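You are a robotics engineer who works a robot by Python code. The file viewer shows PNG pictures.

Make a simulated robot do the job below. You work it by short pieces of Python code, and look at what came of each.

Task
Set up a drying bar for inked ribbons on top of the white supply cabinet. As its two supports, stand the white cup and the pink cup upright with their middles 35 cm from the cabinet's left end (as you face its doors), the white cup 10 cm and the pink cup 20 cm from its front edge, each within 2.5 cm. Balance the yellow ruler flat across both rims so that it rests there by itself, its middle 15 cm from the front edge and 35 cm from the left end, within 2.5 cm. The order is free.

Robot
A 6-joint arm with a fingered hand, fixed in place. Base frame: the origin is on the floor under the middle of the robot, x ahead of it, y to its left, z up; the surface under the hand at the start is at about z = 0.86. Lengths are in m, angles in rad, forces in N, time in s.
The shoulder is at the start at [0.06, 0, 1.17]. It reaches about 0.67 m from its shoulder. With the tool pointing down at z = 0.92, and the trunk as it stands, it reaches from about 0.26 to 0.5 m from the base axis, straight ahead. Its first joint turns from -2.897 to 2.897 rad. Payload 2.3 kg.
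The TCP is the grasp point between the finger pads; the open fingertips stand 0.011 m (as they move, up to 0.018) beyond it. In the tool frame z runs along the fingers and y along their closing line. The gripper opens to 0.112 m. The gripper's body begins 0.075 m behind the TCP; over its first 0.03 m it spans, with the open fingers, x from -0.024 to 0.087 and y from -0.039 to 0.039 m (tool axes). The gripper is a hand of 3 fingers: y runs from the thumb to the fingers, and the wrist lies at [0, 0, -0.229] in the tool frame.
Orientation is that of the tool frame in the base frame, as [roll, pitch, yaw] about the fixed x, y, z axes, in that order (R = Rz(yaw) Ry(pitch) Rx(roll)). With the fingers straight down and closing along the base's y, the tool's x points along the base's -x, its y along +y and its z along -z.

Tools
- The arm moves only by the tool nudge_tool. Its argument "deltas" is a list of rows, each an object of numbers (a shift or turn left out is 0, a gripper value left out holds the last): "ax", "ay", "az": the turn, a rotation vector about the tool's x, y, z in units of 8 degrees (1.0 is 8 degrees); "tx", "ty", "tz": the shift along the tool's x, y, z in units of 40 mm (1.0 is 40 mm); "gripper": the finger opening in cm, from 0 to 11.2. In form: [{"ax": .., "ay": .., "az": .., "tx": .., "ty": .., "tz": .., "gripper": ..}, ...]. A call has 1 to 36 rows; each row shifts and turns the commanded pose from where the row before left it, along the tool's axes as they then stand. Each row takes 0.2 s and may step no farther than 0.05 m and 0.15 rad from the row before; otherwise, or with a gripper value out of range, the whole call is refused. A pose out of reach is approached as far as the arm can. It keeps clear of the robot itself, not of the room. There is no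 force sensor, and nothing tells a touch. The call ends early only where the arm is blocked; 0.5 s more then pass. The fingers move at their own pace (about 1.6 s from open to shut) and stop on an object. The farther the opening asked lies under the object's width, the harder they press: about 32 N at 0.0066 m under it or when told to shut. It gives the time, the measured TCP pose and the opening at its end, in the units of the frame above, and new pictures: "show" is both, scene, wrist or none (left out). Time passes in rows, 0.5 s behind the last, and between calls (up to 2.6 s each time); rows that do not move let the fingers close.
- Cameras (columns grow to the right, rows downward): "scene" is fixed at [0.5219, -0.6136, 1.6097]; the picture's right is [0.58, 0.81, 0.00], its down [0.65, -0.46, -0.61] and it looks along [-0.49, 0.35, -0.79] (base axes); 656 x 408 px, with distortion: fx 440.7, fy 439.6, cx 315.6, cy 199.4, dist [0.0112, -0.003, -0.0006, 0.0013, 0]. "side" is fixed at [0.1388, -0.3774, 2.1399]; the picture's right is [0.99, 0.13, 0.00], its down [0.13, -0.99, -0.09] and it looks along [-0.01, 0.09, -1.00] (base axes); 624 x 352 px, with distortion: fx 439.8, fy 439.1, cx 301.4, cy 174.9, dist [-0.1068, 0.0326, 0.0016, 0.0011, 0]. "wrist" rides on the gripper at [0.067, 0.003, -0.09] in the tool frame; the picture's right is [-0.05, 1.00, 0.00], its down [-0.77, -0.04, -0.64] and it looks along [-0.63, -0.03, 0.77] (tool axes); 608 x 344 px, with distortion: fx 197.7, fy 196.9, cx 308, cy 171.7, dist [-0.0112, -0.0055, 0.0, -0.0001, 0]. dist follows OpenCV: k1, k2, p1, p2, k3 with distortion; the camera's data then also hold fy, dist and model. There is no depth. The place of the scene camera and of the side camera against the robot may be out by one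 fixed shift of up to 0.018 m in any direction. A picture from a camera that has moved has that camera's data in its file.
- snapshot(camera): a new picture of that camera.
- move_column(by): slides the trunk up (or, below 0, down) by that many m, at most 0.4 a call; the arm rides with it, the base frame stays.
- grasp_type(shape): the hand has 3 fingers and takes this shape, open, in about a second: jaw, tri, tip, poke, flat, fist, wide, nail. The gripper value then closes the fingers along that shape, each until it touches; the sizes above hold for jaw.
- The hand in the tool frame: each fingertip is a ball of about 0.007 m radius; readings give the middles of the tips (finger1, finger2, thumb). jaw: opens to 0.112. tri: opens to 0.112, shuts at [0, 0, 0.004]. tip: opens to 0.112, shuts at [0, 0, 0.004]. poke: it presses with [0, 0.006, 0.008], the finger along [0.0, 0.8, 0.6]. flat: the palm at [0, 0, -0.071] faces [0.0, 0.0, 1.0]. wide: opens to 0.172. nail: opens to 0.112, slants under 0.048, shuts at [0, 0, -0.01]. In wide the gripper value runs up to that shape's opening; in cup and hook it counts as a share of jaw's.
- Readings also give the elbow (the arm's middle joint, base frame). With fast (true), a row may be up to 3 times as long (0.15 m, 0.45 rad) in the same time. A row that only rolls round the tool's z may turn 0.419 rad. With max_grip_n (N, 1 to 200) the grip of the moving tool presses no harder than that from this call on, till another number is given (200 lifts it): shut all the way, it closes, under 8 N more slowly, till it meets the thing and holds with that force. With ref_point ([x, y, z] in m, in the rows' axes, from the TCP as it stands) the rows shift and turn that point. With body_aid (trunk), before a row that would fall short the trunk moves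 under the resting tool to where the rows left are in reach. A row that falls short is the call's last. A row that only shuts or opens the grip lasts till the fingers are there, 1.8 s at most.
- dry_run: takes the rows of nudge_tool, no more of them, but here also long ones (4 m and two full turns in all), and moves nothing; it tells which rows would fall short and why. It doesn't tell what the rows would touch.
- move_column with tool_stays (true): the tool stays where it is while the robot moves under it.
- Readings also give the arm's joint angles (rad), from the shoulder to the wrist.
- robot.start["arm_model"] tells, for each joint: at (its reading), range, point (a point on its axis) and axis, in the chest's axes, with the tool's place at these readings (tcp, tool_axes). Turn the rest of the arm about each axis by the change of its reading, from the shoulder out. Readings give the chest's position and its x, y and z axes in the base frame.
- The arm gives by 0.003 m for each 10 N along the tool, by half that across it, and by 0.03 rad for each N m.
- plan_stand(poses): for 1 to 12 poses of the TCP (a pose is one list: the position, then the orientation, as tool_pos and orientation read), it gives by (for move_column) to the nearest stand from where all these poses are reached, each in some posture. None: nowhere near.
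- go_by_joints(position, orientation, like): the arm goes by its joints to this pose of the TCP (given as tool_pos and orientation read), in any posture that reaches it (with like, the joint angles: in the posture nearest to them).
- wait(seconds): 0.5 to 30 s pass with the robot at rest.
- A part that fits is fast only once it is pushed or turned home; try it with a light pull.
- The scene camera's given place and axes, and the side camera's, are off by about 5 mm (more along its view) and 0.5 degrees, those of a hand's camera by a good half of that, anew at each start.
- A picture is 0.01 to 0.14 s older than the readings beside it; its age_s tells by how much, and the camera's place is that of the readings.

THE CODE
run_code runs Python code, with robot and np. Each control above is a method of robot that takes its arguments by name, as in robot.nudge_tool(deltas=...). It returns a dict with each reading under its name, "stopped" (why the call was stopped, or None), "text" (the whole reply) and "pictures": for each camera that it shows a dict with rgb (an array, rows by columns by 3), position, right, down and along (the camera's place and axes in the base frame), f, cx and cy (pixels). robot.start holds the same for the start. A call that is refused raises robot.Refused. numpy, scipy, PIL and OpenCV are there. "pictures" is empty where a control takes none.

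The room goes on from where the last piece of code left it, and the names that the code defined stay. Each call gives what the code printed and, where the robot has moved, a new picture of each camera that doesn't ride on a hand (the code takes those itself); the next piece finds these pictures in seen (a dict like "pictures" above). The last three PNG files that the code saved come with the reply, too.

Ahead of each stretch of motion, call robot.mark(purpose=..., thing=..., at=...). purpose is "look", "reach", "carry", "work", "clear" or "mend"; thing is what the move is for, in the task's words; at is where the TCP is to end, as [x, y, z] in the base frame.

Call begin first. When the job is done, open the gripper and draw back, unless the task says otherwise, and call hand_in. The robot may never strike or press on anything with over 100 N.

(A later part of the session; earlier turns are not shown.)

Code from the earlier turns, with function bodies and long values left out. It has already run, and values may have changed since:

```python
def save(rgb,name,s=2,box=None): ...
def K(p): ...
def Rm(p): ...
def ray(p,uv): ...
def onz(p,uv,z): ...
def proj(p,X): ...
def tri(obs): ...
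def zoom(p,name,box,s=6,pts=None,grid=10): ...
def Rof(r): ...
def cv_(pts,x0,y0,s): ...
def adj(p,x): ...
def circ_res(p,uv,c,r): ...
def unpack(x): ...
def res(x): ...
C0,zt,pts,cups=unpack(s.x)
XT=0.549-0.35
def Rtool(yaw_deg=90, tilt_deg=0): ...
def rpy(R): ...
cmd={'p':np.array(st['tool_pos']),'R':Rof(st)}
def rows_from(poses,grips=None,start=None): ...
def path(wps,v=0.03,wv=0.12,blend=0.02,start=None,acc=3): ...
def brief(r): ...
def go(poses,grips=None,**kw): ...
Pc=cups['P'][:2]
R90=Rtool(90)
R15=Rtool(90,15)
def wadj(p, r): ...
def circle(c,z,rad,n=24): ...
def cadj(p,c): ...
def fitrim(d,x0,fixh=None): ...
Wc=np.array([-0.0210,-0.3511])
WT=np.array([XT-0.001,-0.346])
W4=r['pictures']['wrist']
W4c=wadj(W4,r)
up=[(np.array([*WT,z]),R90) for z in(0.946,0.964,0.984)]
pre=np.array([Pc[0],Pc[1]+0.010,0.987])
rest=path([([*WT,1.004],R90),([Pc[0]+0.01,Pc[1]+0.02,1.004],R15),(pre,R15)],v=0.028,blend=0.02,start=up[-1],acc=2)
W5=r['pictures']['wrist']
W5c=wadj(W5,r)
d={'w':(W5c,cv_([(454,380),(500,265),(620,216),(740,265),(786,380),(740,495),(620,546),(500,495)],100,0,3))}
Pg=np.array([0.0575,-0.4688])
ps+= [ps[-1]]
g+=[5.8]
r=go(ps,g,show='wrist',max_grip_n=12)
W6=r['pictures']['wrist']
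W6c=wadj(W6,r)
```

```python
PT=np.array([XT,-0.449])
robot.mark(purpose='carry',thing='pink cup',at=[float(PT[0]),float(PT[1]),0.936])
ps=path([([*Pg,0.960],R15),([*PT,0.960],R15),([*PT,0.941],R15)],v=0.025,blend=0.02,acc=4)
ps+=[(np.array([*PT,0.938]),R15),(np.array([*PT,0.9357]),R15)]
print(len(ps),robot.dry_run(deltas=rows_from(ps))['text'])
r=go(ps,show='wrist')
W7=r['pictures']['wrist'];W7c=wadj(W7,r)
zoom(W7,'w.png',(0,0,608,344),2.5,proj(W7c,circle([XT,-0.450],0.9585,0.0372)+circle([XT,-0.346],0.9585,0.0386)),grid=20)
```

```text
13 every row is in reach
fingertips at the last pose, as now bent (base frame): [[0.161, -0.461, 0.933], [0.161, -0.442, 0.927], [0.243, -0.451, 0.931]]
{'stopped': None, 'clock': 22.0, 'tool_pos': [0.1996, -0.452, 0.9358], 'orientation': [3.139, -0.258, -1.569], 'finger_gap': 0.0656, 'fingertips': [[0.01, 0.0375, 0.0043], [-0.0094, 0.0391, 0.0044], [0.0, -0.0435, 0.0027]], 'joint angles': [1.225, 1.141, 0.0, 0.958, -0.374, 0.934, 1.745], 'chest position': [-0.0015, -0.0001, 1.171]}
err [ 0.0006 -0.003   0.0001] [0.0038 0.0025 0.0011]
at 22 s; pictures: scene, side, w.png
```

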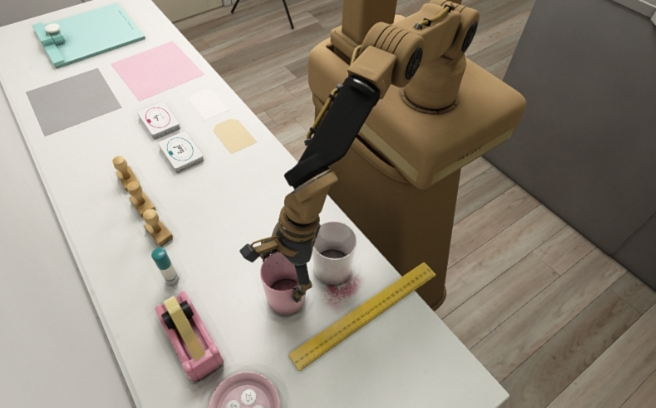

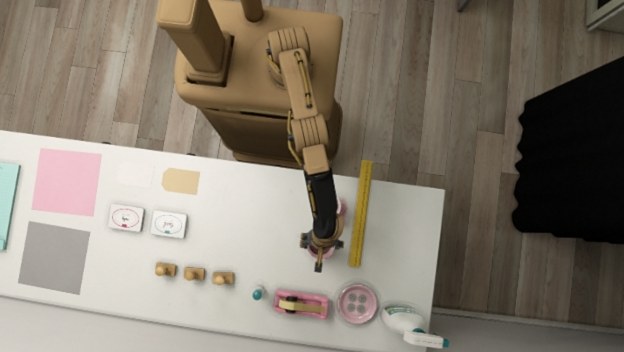

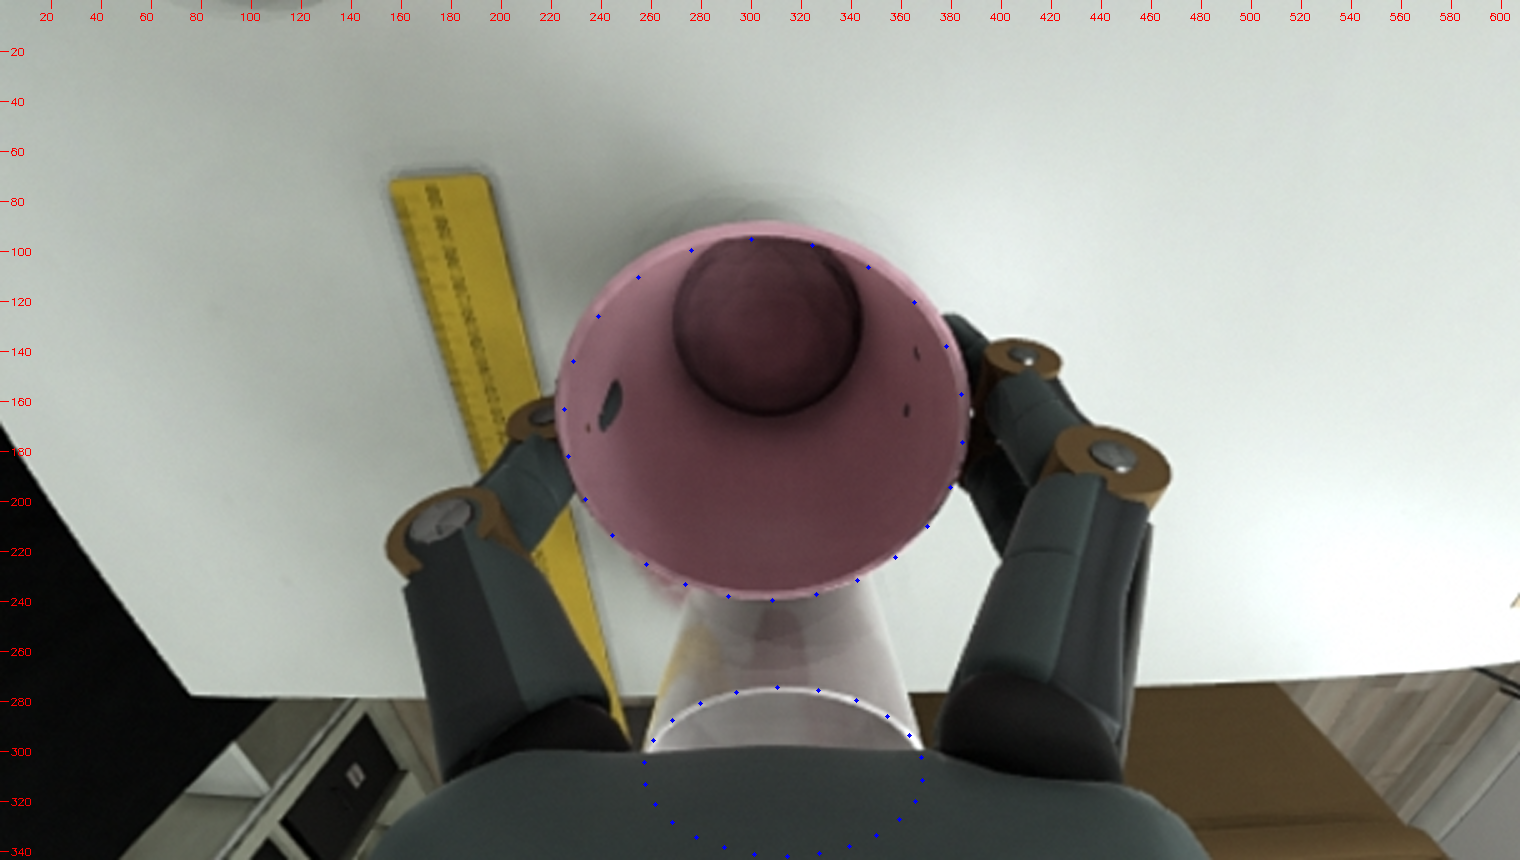

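```python
RG=np.array([0.3088,-0.3455])
robot.mark(purpose='clear',thing='pink cup',at=[float(PT[0]),float(PT[1]+0.012),0.985])
r=robot.grasp_type(shape='nail'); brief(r)
assert r['finger_gap']>0.1
up=[(np.array([PT[0],PT[1]+0.24*(z-0.9357),z]),R15) for z in(0.946,0.964,0.984)]
rest=path([([PT[0],PT[1]+0.017,1.002],R15),([*RG,1.002],R90),([*RG,0.975],R90)],v=0.025,blend=0.02,start=up[-1],acc=2)
print(len(rest),robot.dry_run(deltas=rows_from(up+rest))['text'])
r=go(up)
robot.mark(purpose='reach',thing='yellow ruler',at=[float(RG[0]),float(RG[1]),0.861])
g=[None]*len(rest); g[1]=4.4
r=go(rest,g,show='wrist')
W8=r['pictures']['wrist'];W8c=wadj(W8,r);r8=r
def rul(z=0.859):
    A,B,C_,D=[np.r_[pts[k][:2],z] for k in 'ABCD']
    return [A+(D-A)*t for t in np.linspace(0,1,21)]+[B+(C_-B)*t for t in np.linspace(0,1,21)]
zoom(W8,'w.png',(0,0,608,344),2.5,proj(W8c,rul()+circle([XT,-0.452],0.9585,0.0372)+circle([XT,-0.346],0.9585,0.0386)),grid=20)
```

```text
{'stopped': None, 'clock': 22.9, 'tool_pos': [0.2005, -0.4517, 0.9349], 'orientation': [3.141, -0.257, -1.571], 'finger_gap': 0.1107, 'fingertips': [[0.0101, 0.0593, 0.0047], [-0.01, 0.0605, 0.0049], [-0.0003, -0.0612, 0.0041]], 'joint angles': [1.225, 1.143, 0.0, 0.96, -0.372, 0.932, 1.745], 'chest position': [-0.0014, -0.0006, 1.1709]}
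9 every row is in reach
fingertips at the last pose, as now bent (base frame): [[0.25, -0.357, 0.969], [0.249, -0.337, 0.969], [0.372, -0.347, 0.97]]
{'stopped': None, 'clock': 24.0, 'tool_pos': [0.1987, -0.4373, 0.9852], 'orientation': [3.141, -0.258, -1.571], 'finger_gap': 0.1111, 'fingertips': [[0.0104, 0.0618, 0.0052], [-0.0097, 0.0623, 0.0035], [-0.0003, -0.0633, 0.0028]], 'joint angles': [1.216, 0.948, 0.0, 1.115, -0.384, 0.977, 1.737], 'chest position': [-0.0013, -0.0004, 1.1709]}
err [-0.0003  0.0001  0.0012] [ 0.0038  0.0006 -0.0004]
{'stopped': None, 'clock': 26.3, 'tool_pos': [0.3078, -0.348, 0.9749], 'orientation': [3.14, 0.003, -1.573], 'finger_gap': 0.0461, 'fingertips': [[0.0099, 0.0285, -0.0098], [-0.0104, 0.0282, -0.0102], [0.0004, -0.0317, -0.0082]], 'joint angles': [0.948, 1.119, 0.0, 0.777, -0.431, 1.485, 1.766], 'chest position': [-0.001, -0.0003, 1.1709]}
err [-0.001  -0.0025 -0.0001] [ 0.003   0.0016 -0.0022]
at 26 s; pictures: scene, side, w.png
```

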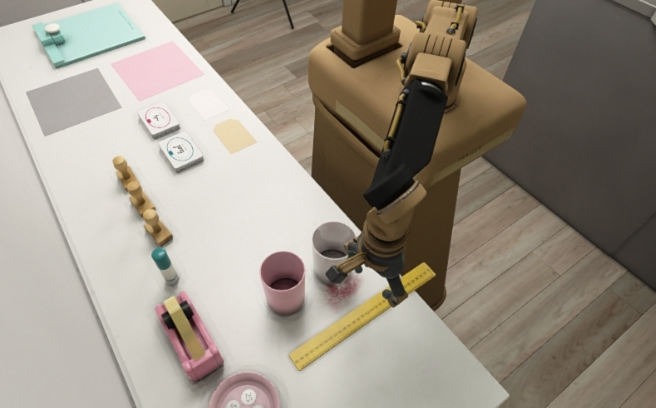

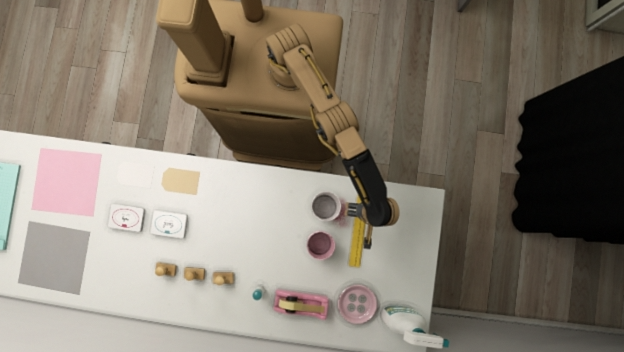

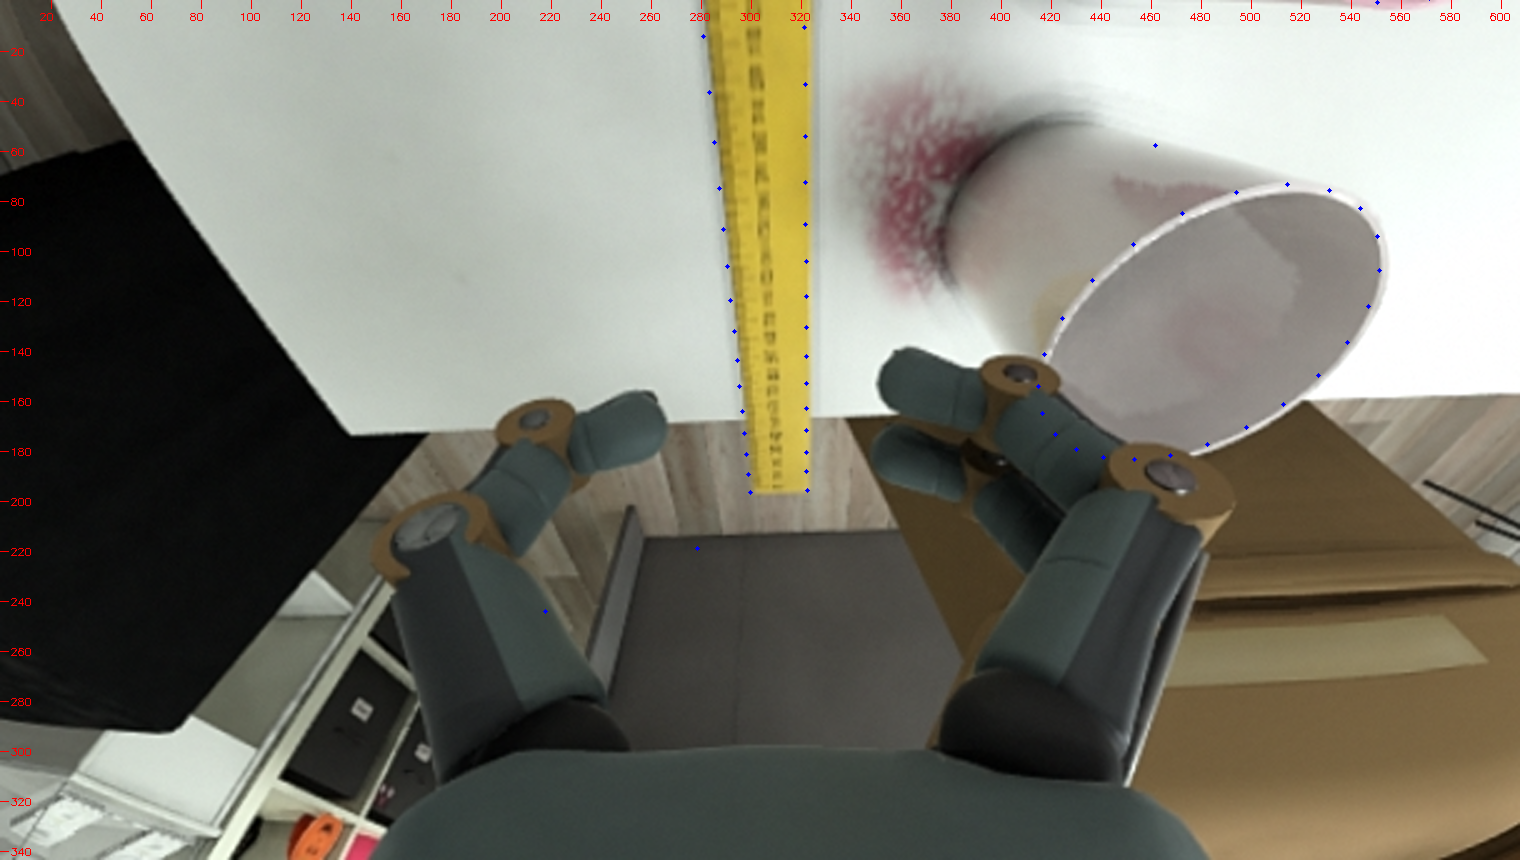

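```python
im=W8['rgb'].astype(float)
yel=(im[...,0]+im[...,1])/2-im[...,2]
def edges(yel,v,u0,u1,thr=55):
    row=yel[v,u0:u1]; i=np.where(row>thr)[0]
    a,b=i[0],i[-1]
    return u0+a-(row[a]-thr)/(row[a]-row[a-1]),u0+b+(row[b]-thr)/(row[b]-row[b+1])
for v in(5,30,60,90,120,150,180,192):
    a,b=edges(yel,v,270,340); A=onz(W8c,(a,v),0.859);B=onz(W8c,(b,v),0.859); print(v,A,B,(A[0]+B[0])/2,A[0]-B[0])
tp=np.array(r8['tool_pos'])+np.array(r8['fingertips'])@Rof(r8).T
print(tp)
zoom(seen['side'],'a.png',(290,170,420,290),8,proj(C0['side'],tp))
zoom(seen['scene'],'b.png',(300,200,450,330),8,proj(C0['scene'],tp))
zoom(W8,'c.png',(140,110,500,260),4,proj(W8c,tp))
```

```text
5 [ 0.3239 -0.4182  0.859 ] [ 0.2899 -0.4165  0.859 ] 0.3069106003242982 0.03395786561776387
30 [ 0.3239 -0.4014  0.859 ] [ 0.29   -0.3997  0.859 ] 0.3069819683381403 0.03387395005858057
60 [ 0.324  -0.3783  0.859 ] [ 0.2902 -0.3766  0.859 ] 0.30711485785636117 0.03385968784901944
90 [ 0.3242 -0.351   0.859 ] [ 0.2902 -0.3493  0.859 ] 0.30722724623179637 0.03397658632462319
120 [ 0.3246 -0.3183  0.859 ] [ 0.2905 -0.3166  0.859 ] 0.30754198228001733 0.034048563603500503
150 [ 0.3244 -0.278   0.859 ] [ 0.2907 -0.2763  0.859 ] 0.30756382810165556 0.03374286797917725
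180 [ 0.3252 -0.2273  0.859 ] [ 0.2905 -0.2255  0.859 ] 0.30786168855828644 0.034705469010133105
192 [ 0.3254 -0.2031  0.859 ] [ 0.2908 -0.2013  0.859 ] 0.308084620171474 0.03461266772712057
[[ 0.2793 -0.3579  0.9847]
 [ 0.2796 -0.3376  0.9852]
 [ 0.3395 -0.3485  0.983 ]]
at 26 s; pictures: a.png, b.png, c.png
```

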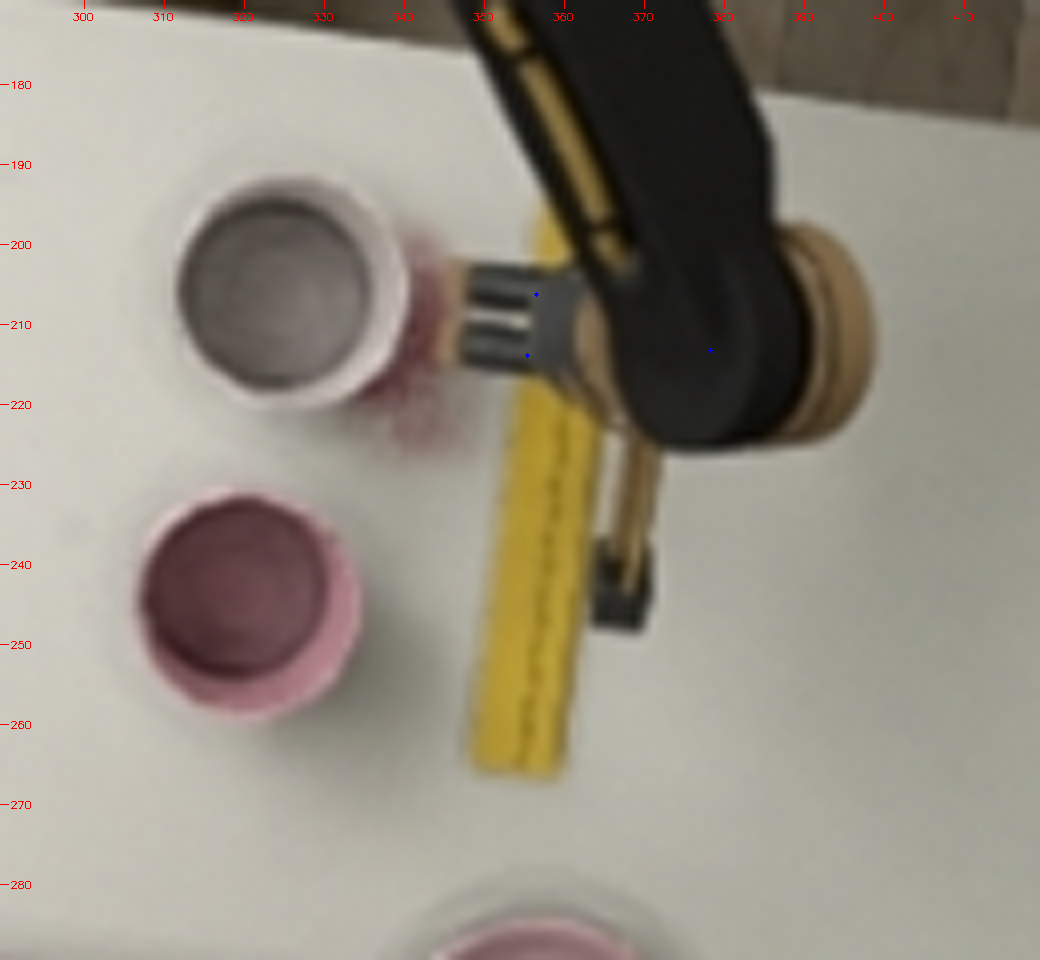

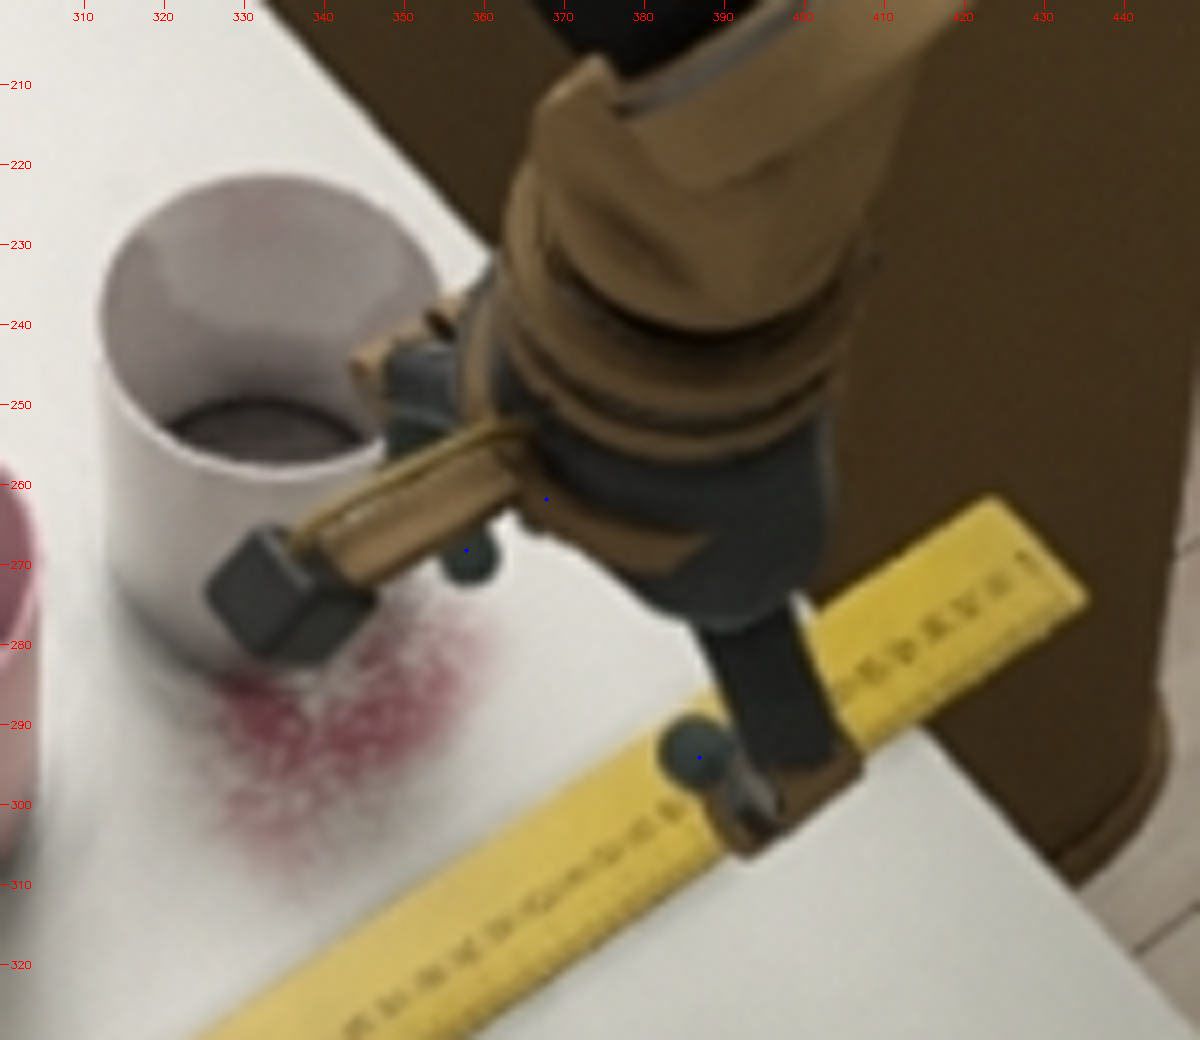

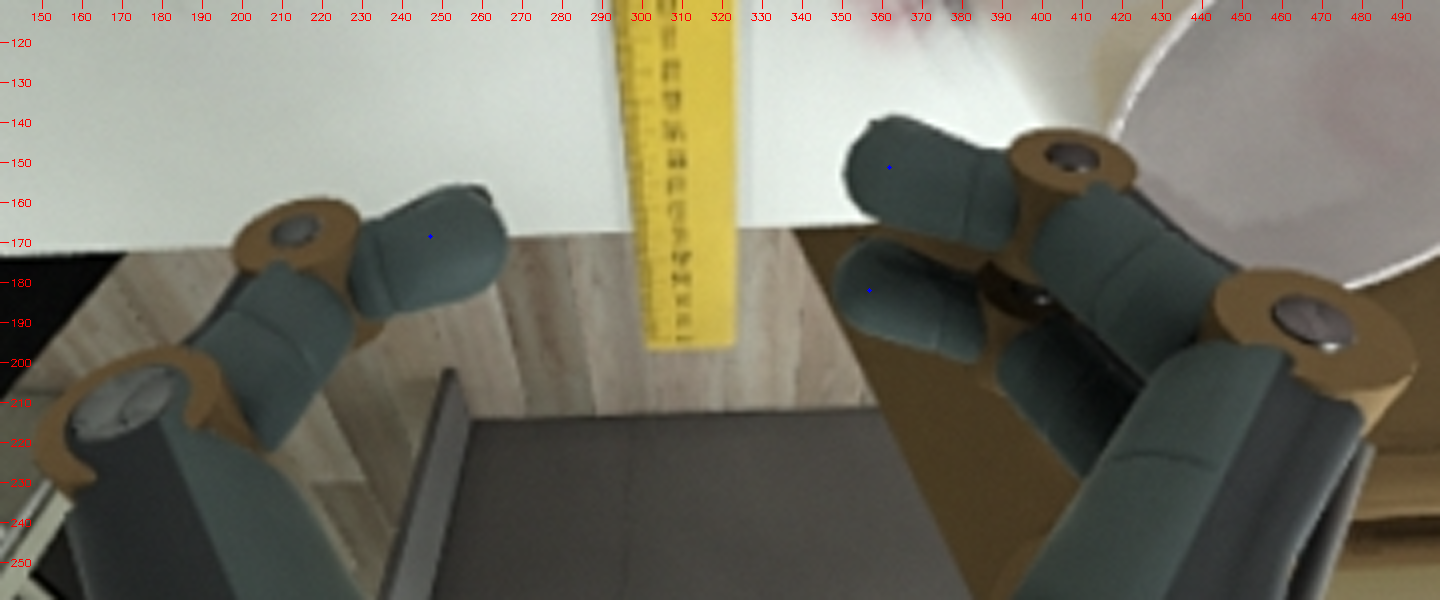

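```python
RG=np.array([0.3085,-0.3452])
ps=path([([*RG,0.864],R90)],v=0.025,acc=3)+[(np.array([*RG,0.860]),R90),(np.array([*RG,0.858]),R90)]
print(len(ps),robot.dry_run(deltas=rows_from(ps))['text'])
r=go(ps,show='wrist')
W9=r['pictures']['wrist'];W9c=wadj(W9,r);r9=r
tp=np.array(r['tool_pos'])+np.array(r['fingertips'])@Rof(r).T;print(tp)
zoom(W9,'w.png',(140,40,500,300),4,proj(W9c,list(tp)+rul()))
zoom(seen['scene'],'b.png',(300,230,450,360),7,proj(C0['scene'],tp))
```

```text
9 every row is in reach
fingertips at the last pose, as now bent (base frame): [[0.281, -0.357, 0.867], [0.281, -0.337, 0.867], [0.34, -0.347, 0.866]]
{'stopped': None, 'clock': 28.5, 'tool_pos': [0.3093, -0.3481, 0.8569], 'orientation': [3.14, 0.002, -1.573], 'finger_gap': 0.0434, 'fingertips': [[0.0104, 0.0289, -0.01], [-0.0108, 0.0292, -0.0106], [-0.0002, -0.0304, -0.0111]], 'joint angles': [0.946, 1.47, 0.0, 0.614, -0.347, 1.25, 1.852], 'chest position': [-0.0011, -0.0004, 1.1709]}
err [ 0.0008 -0.0029 -0.0011] [ 0.002   0.0016 -0.0022]
[[ 0.2804 -0.3585  0.8669]
 [ 0.2801 -0.3373  0.8676]
 [ 0.3397 -0.348   0.868 ]]
at 29 s; pictures: scene, side, w.png, b.png
```

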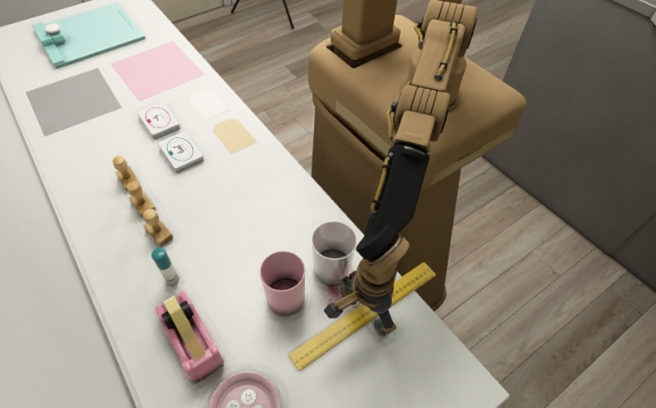

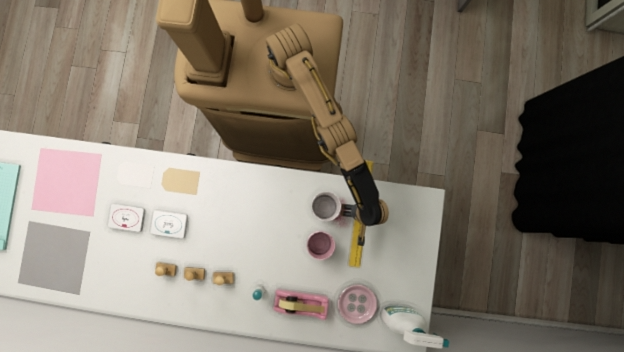

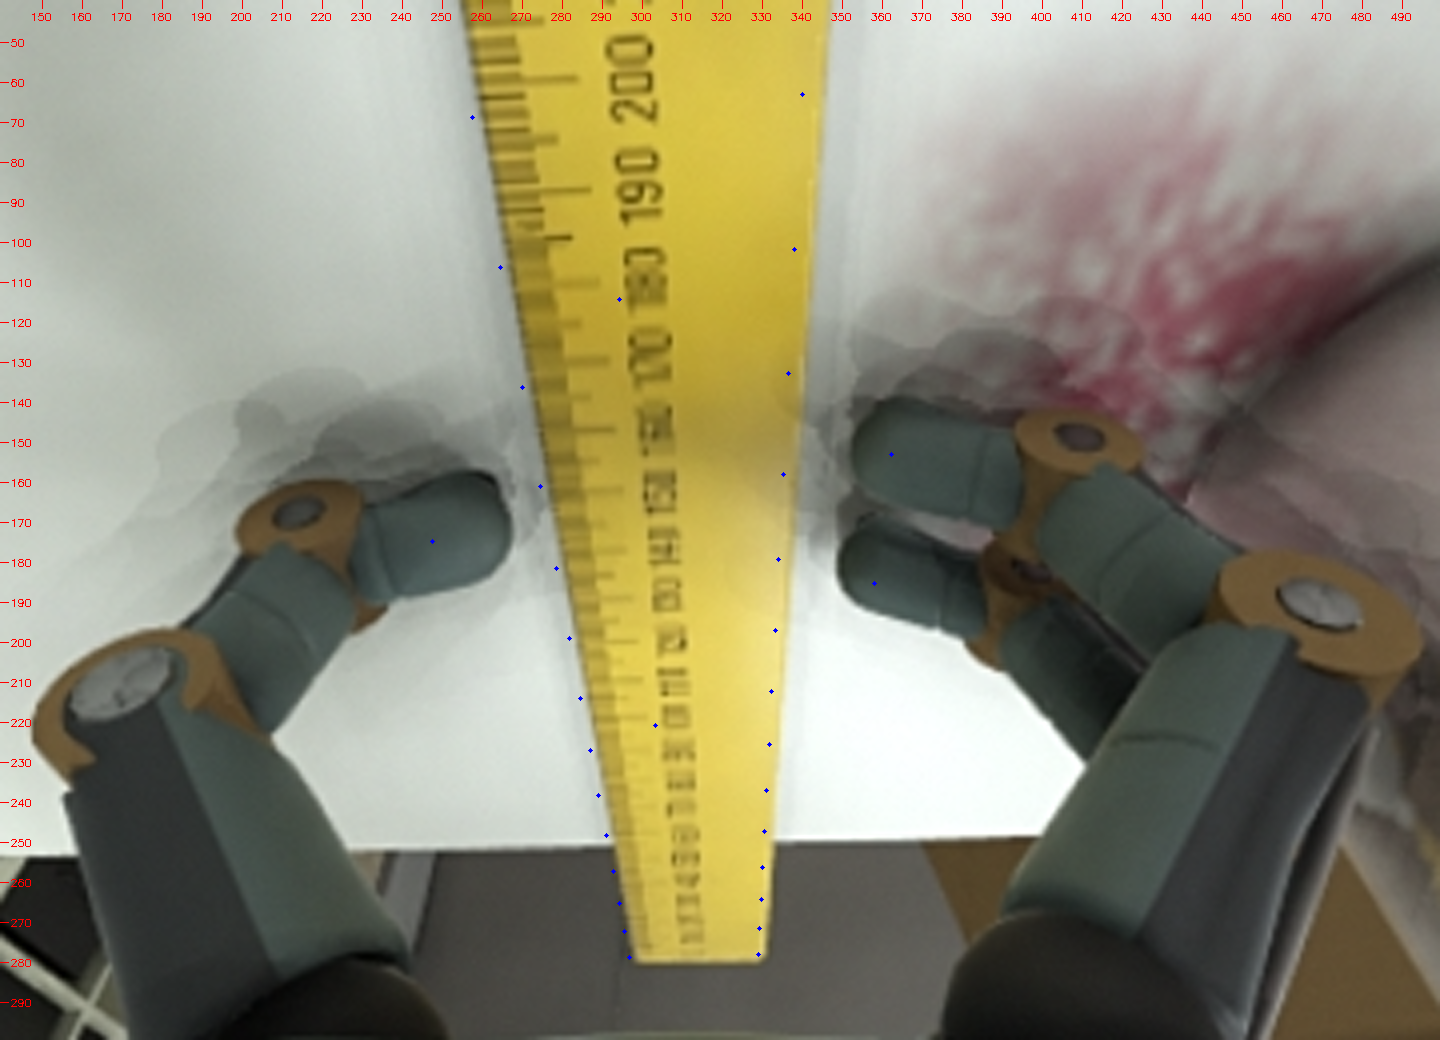

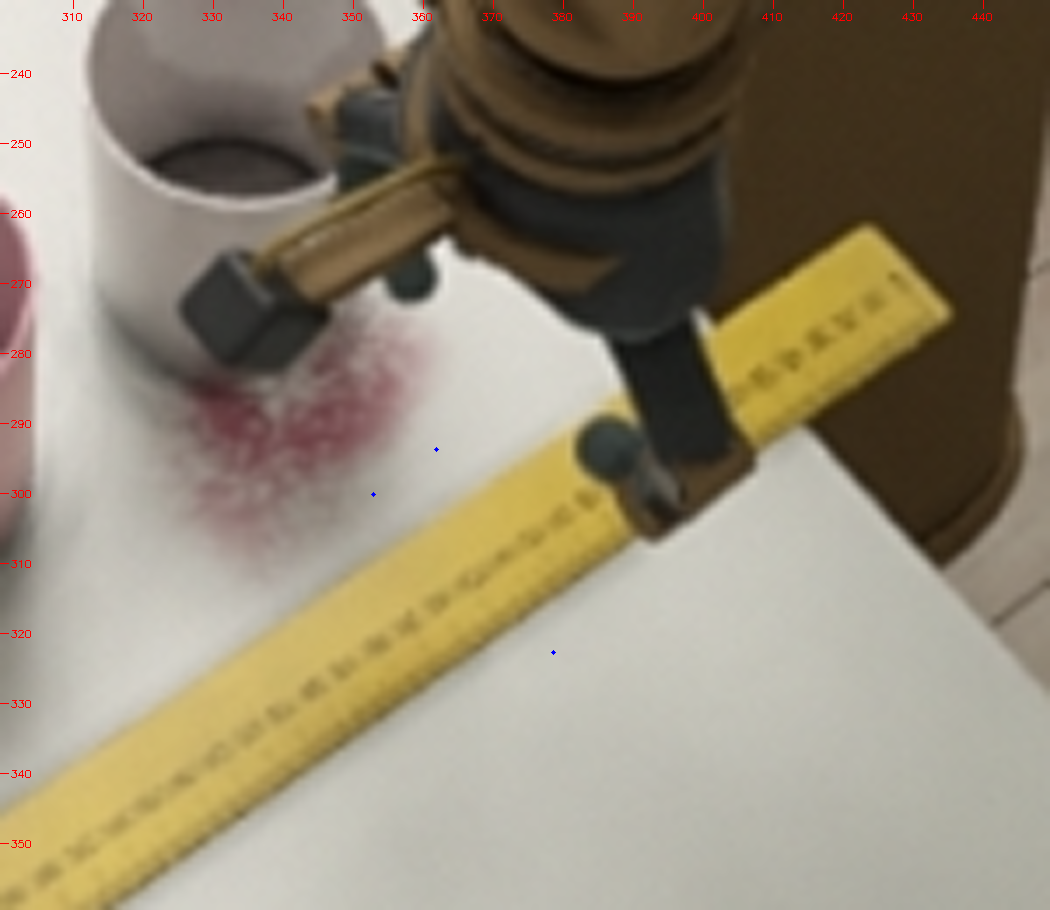

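```python
im=W9['rgb'].astype(float); yel9=(im[...,0]+im[...,1])/2-im[...,2]
def half_edges(yel,v,u0,u1):
    a,b=edges(yel,v,u0,u1,50); row=yel[v]
    def f(e,sg):
        i=int(round(e)); inn=row[i+2*sg]; out=row[i-3*sg]; seg=row[min(i-3*sg,i+2*sg):max(i-3*sg,i+2*sg)+1]
        fr=np.clip((seg-out)/(inn-out),0,1.2).sum(); return i+2*sg+0.5*sg-sg*fr
    return f(a,1),f(b,-1)
for z in(0.857,0.859,0.861,0.863):
    w8=np.mean([np.subtract(*[onz(W8c,(u,v),z)[0] for u in half_edges(yel,v,270,340)]) for v in range(10,120,5)])
    w9=np.mean([np.subtract(*[onz(W9c,(u,v),z)[0] for u in half_edges(yel9,v,235,360)]) for v in range(10,130,5)])
    m=[onz(W9c,uv,z)[1] for uv in[(283,58.7),(286,86.5),(288,110),(290,129.5),(292,146.5)]]
    print(z,w8,w9,np.diff(m).mean(),onz(W9c,(313,279.5),z),onz(W8c,(312,196.3),z))
zoom(seen['scene'],'b.png',(340,290,420,350),12,proj(C0['scene'],tp))
zoom(np.hstack([W8['rgb'][130:210,220:400],W9['rgb'][130:210,220:400]]),'c.png',(0,0,360,80),4.5,grid=0)
```

```text
0.857 0.03442791907945494 0.03526123488547905 0.010478930003123485 [ 0.31  -0.186  0.857] [ 0.3085 -0.1907  0.857 ]
0.859 0.034099366639565386 0.034482599137054364 0.010247535114879455 [ 0.3099 -0.191   0.859 ] [ 0.3085 -0.1929  0.859 ]
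0.861 0.03377081419967586 0.03370396338862969 0.010016140226635412 [ 0.3097 -0.1961  0.861 ] [ 0.3084 -0.195   0.861 ]
0.863 0.03344226175978631 0.032925327640205 0.009784745338391396 [ 0.3096 -0.2011  0.863 ] [ 0.3084 -0.1971  0.863 ]
at 29 s; pictures: b.png, c.png
```

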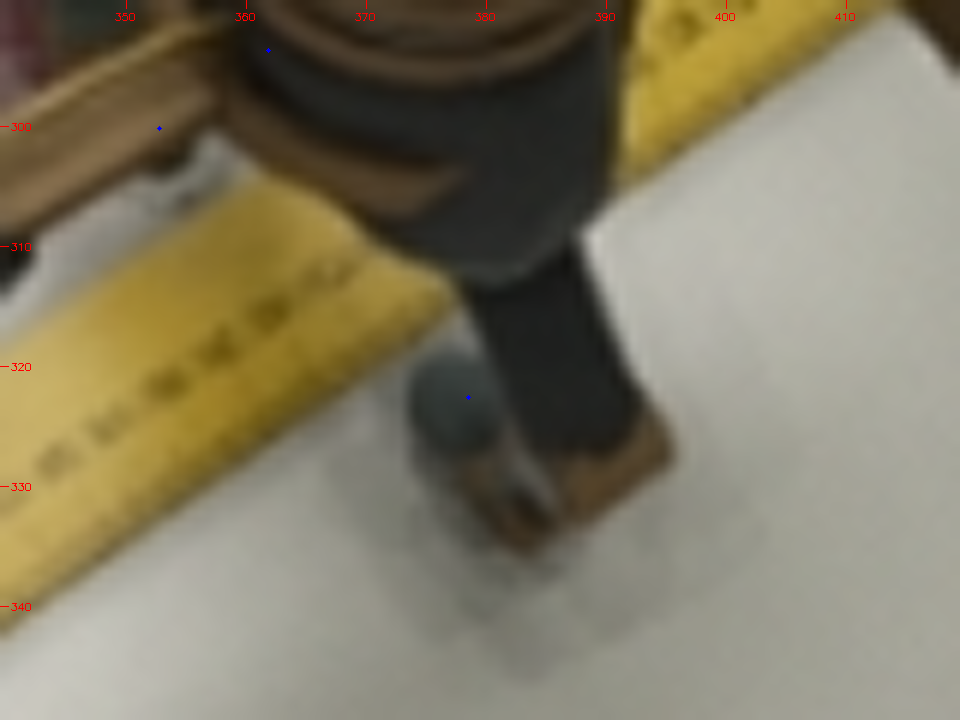

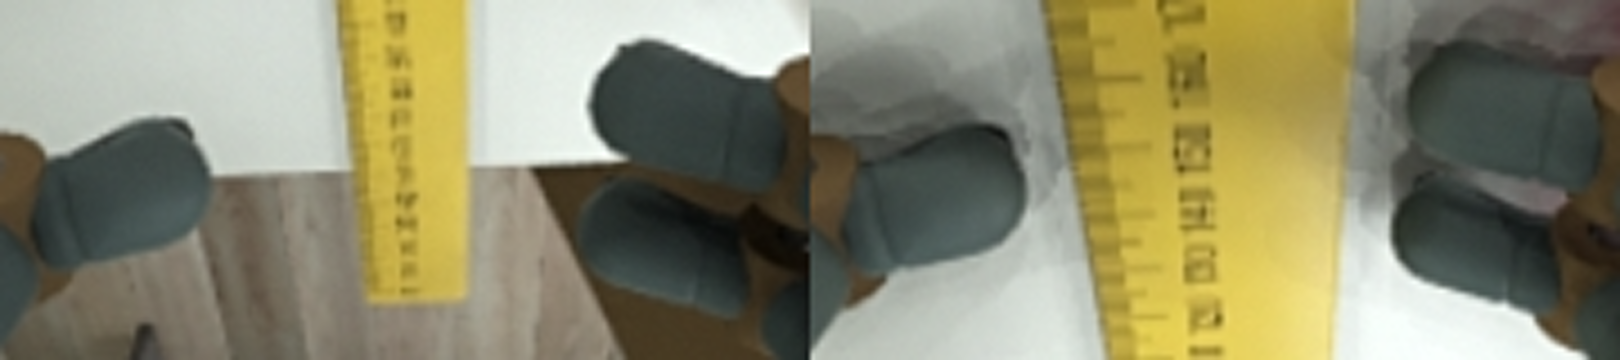

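```python
ps=[(np.array([*RG,0.8565]),R90),(np.array([*RG,0.855]),R90)]
r=go(ps,show='wrist',max_grip_n=5)
Wa=r['pictures']['wrist']
r=go([ps[-1]],[0.0],show='wrist',max_grip_n=5)
Wb=r['pictures']['wrist'];Wbc=wadj(Wb,r);rb=r
tp=np.array(r['tool_pos'])+np.array(r['fingertips'])@Rof(r).T;print(tp)
zoom(np.vstack([W9['rgb'][120:220,180:440],Wa['rgb'][120:220,180:440],Wb['rgb'][120:220,180:440]]),'c.png',(0,0,260,300),4,grid=0)
```

```text
{'stopped': None, 'clock': 29.4, 'tool_pos': [0.3103, -0.3484, 0.856], 'orientation': [3.138, 0.0, -1.574], 'finger_gap': 0.0437, 'fingertips': [[0.0104, 0.0289, -0.01], [-0.0108, 0.0292, -0.0106], [0.0001, -0.0289, -0.0112]], 'joint angles': [0.944, 1.487, 0.0, 0.581, -0.356, 1.267, 1.848], 'chest position': [-0.0018, 0.0001, 1.171]}
err [ 0.0018 -0.0032  0.001 ] [ 0.      0.0036 -0.0032]
{'stopped': None, 'clock': 30.1, 'tool_pos': [0.3101, -0.3481, 0.8561], 'orientation': [3.138, 0.002, -1.574], 'finger_gap': 0.0356, 'fingertips': [[0.0105, 0.0228, -0.0106], [-0.0101, 0.023, -0.0094], [-0.0009, -0.0244, -0.0115]], 'joint angles': [0.944, 1.487, 0.0, 0.583, -0.356, 1.267, 1.848], 'chest position': [-0.0014, 0.0015, 1.1702]}
err [ 0.0016 -0.0029  0.0011] [ 0.002   0.0036 -0.0032]
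[[ 0.2873 -0.3585  0.8668]
 [ 0.2872 -0.3379  0.8656]
 [ 0.3345 -0.3473  0.8675]]
at 30 s; pictures: scene, side, c.png
```

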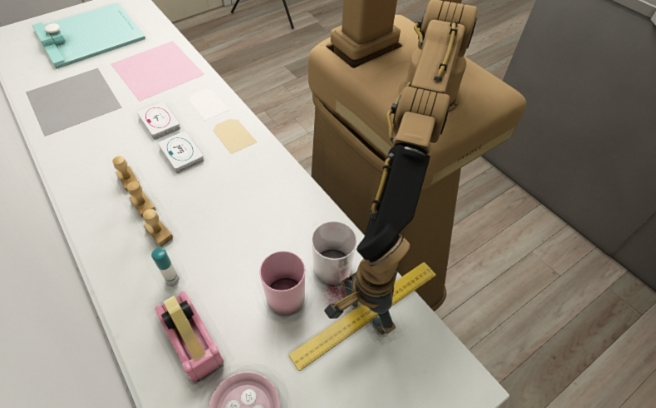

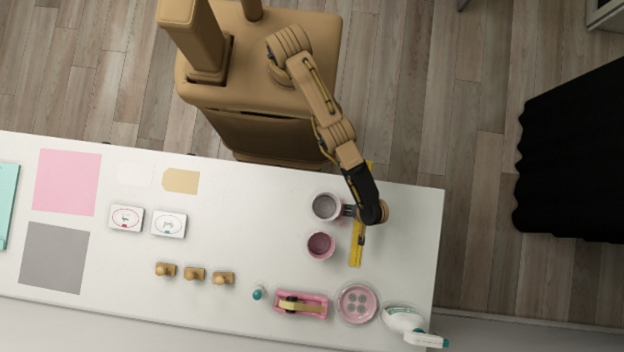

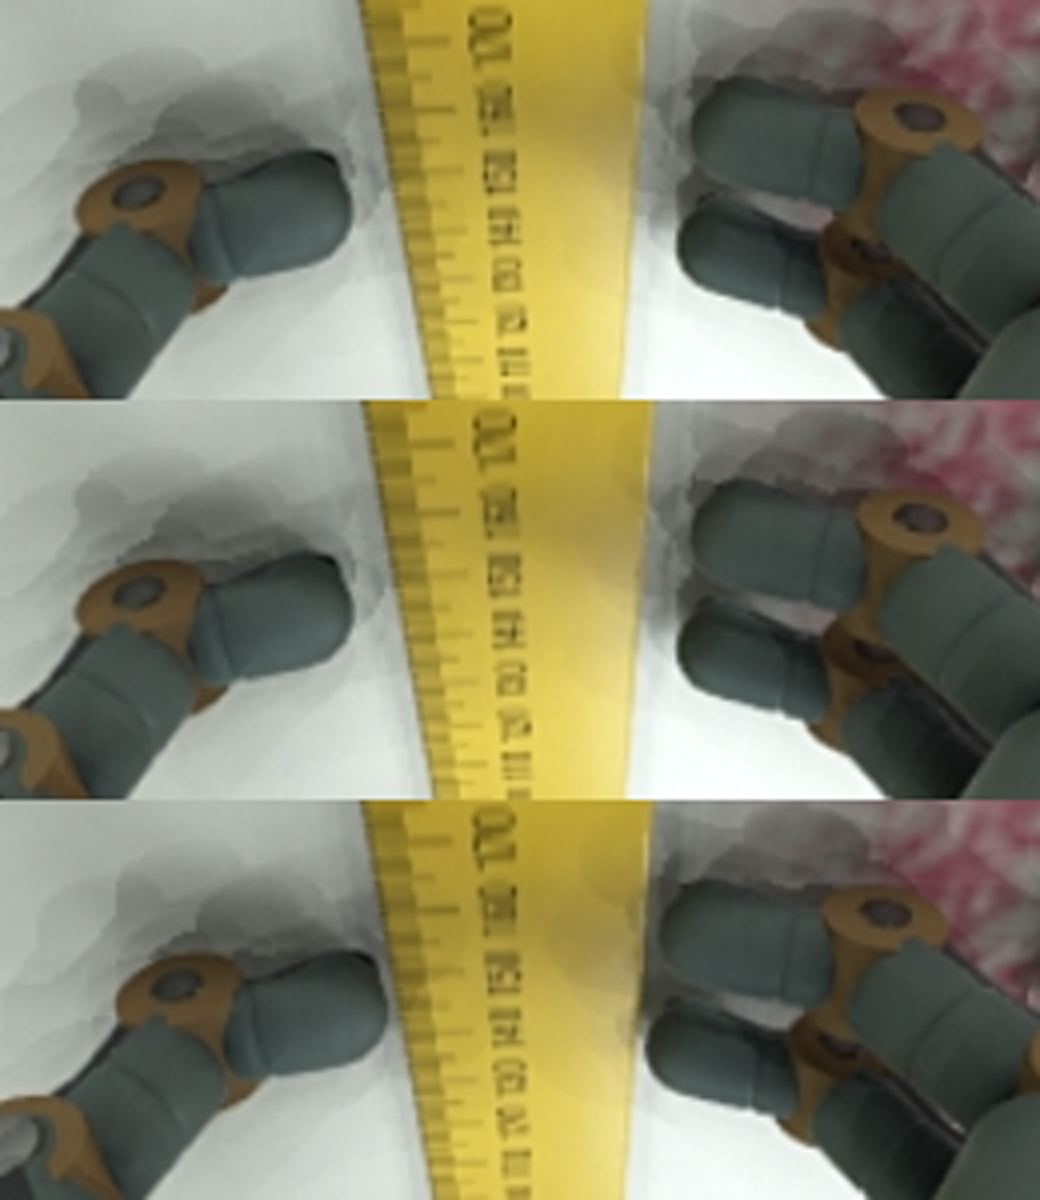

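```python
r=robot.wait(seconds=0.5); brief(r)
Wc_=robot.snapshot(camera='wrist')['pictures']['wrist']
zoom(np.vstack([Wb['rgb'][120:220,180:440],Wc_['rgb'][120:220,180:440]]),'c.png',(0,0,260,200),5,grid=0)
```

```text
{'stopped': None, 'clock': 30.6, 'tool_pos': [0.3103, -0.3481, 0.8559], 'orientation': [3.14, 0.002, -1.574], 'finger_gap': 0.0296, 'fingertips': [[0.0105, 0.0199, -0.0096], [-0.009, 0.0198, -0.0091], [-0.0009, -0.0244, -0.0115]], 'joint angles': [0.944, 1.485, 0.0, 0.585, -0.353, 1.265, 1.848], 'chest position': [-0.0013, 0.0015, 1.1702]}
at 31 s; pictures: scene, side, c.png
```

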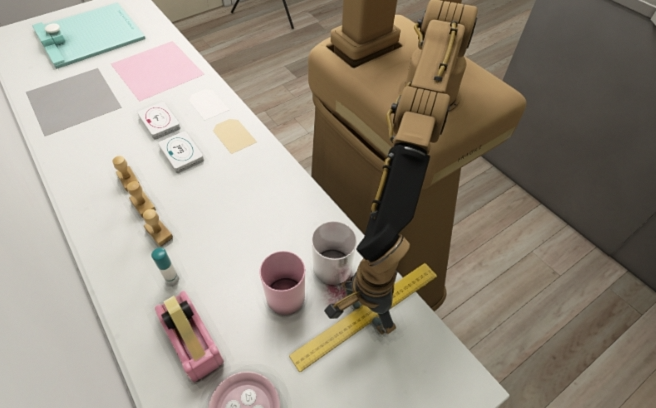

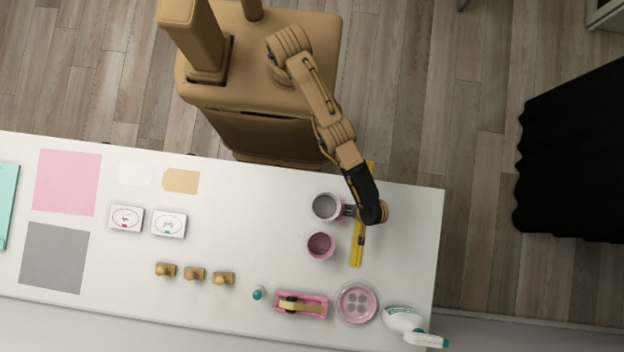

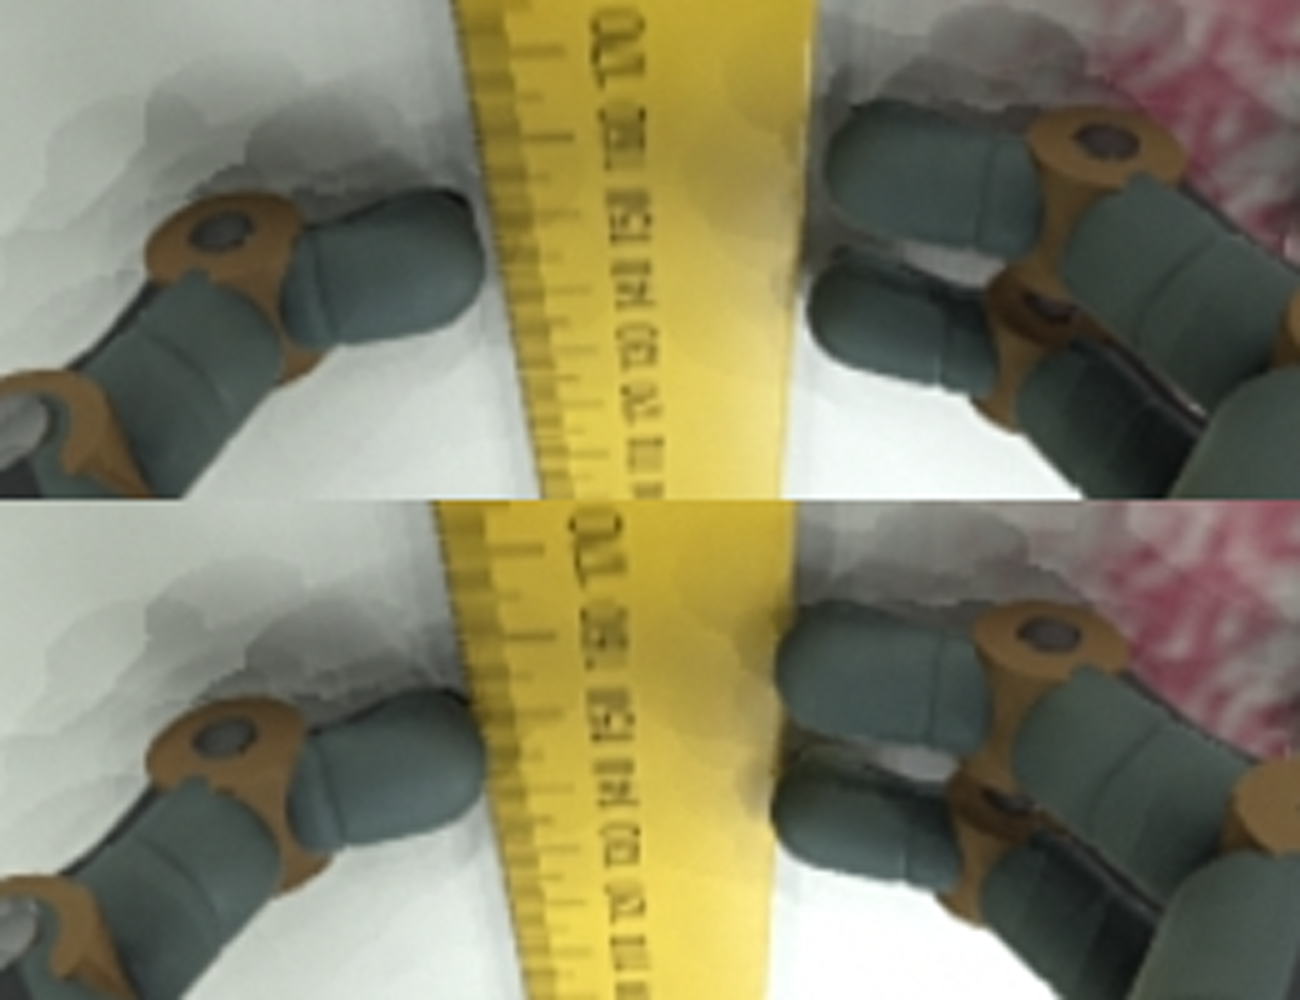

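```python
robot.mark(purpose='carry',thing='yellow ruler',at=[XT,-0.398,0.957])
ps=[(np.array([*RG,z]),R90) for z in(0.859,0.866,0.874,0.882)]
r=go(ps,show='both')
Wd=r['pictures']['wrist'];Wdc=wadj(Wd,r);rd=r
print(r['pictures'].keys())
zoom(Wd,'w.png',(140,0,500,320),3.5)
zoom(r['pictures']['scene'],'b.png',(270,230,450,390),6)
```

```text
{'stopped': None, 'clock': 32.0, 'tool_pos': [0.3092, -0.3473, 0.8812], 'orientation': [3.14, 0.002, -1.574], 'finger_gap': 0.0265, 'fingertips': [[0.0102, 0.0189, -0.0096], [-0.0099, 0.0188, -0.0087], [0.0001, -0.0232, -0.01]], 'joint angles': [0.946, 1.372, 0.0, 0.703, -0.351, 1.258, 1.848], 'chest position': [0.0003, -0.0004, 1.1694]}
err [ 0.0007 -0.0021 -0.0008] [ 0.002   0.0016 -0.0032]
dict_keys(['scene', 'wrist'])
at 32 s; pictures: scene, side, w.png, b.png
```

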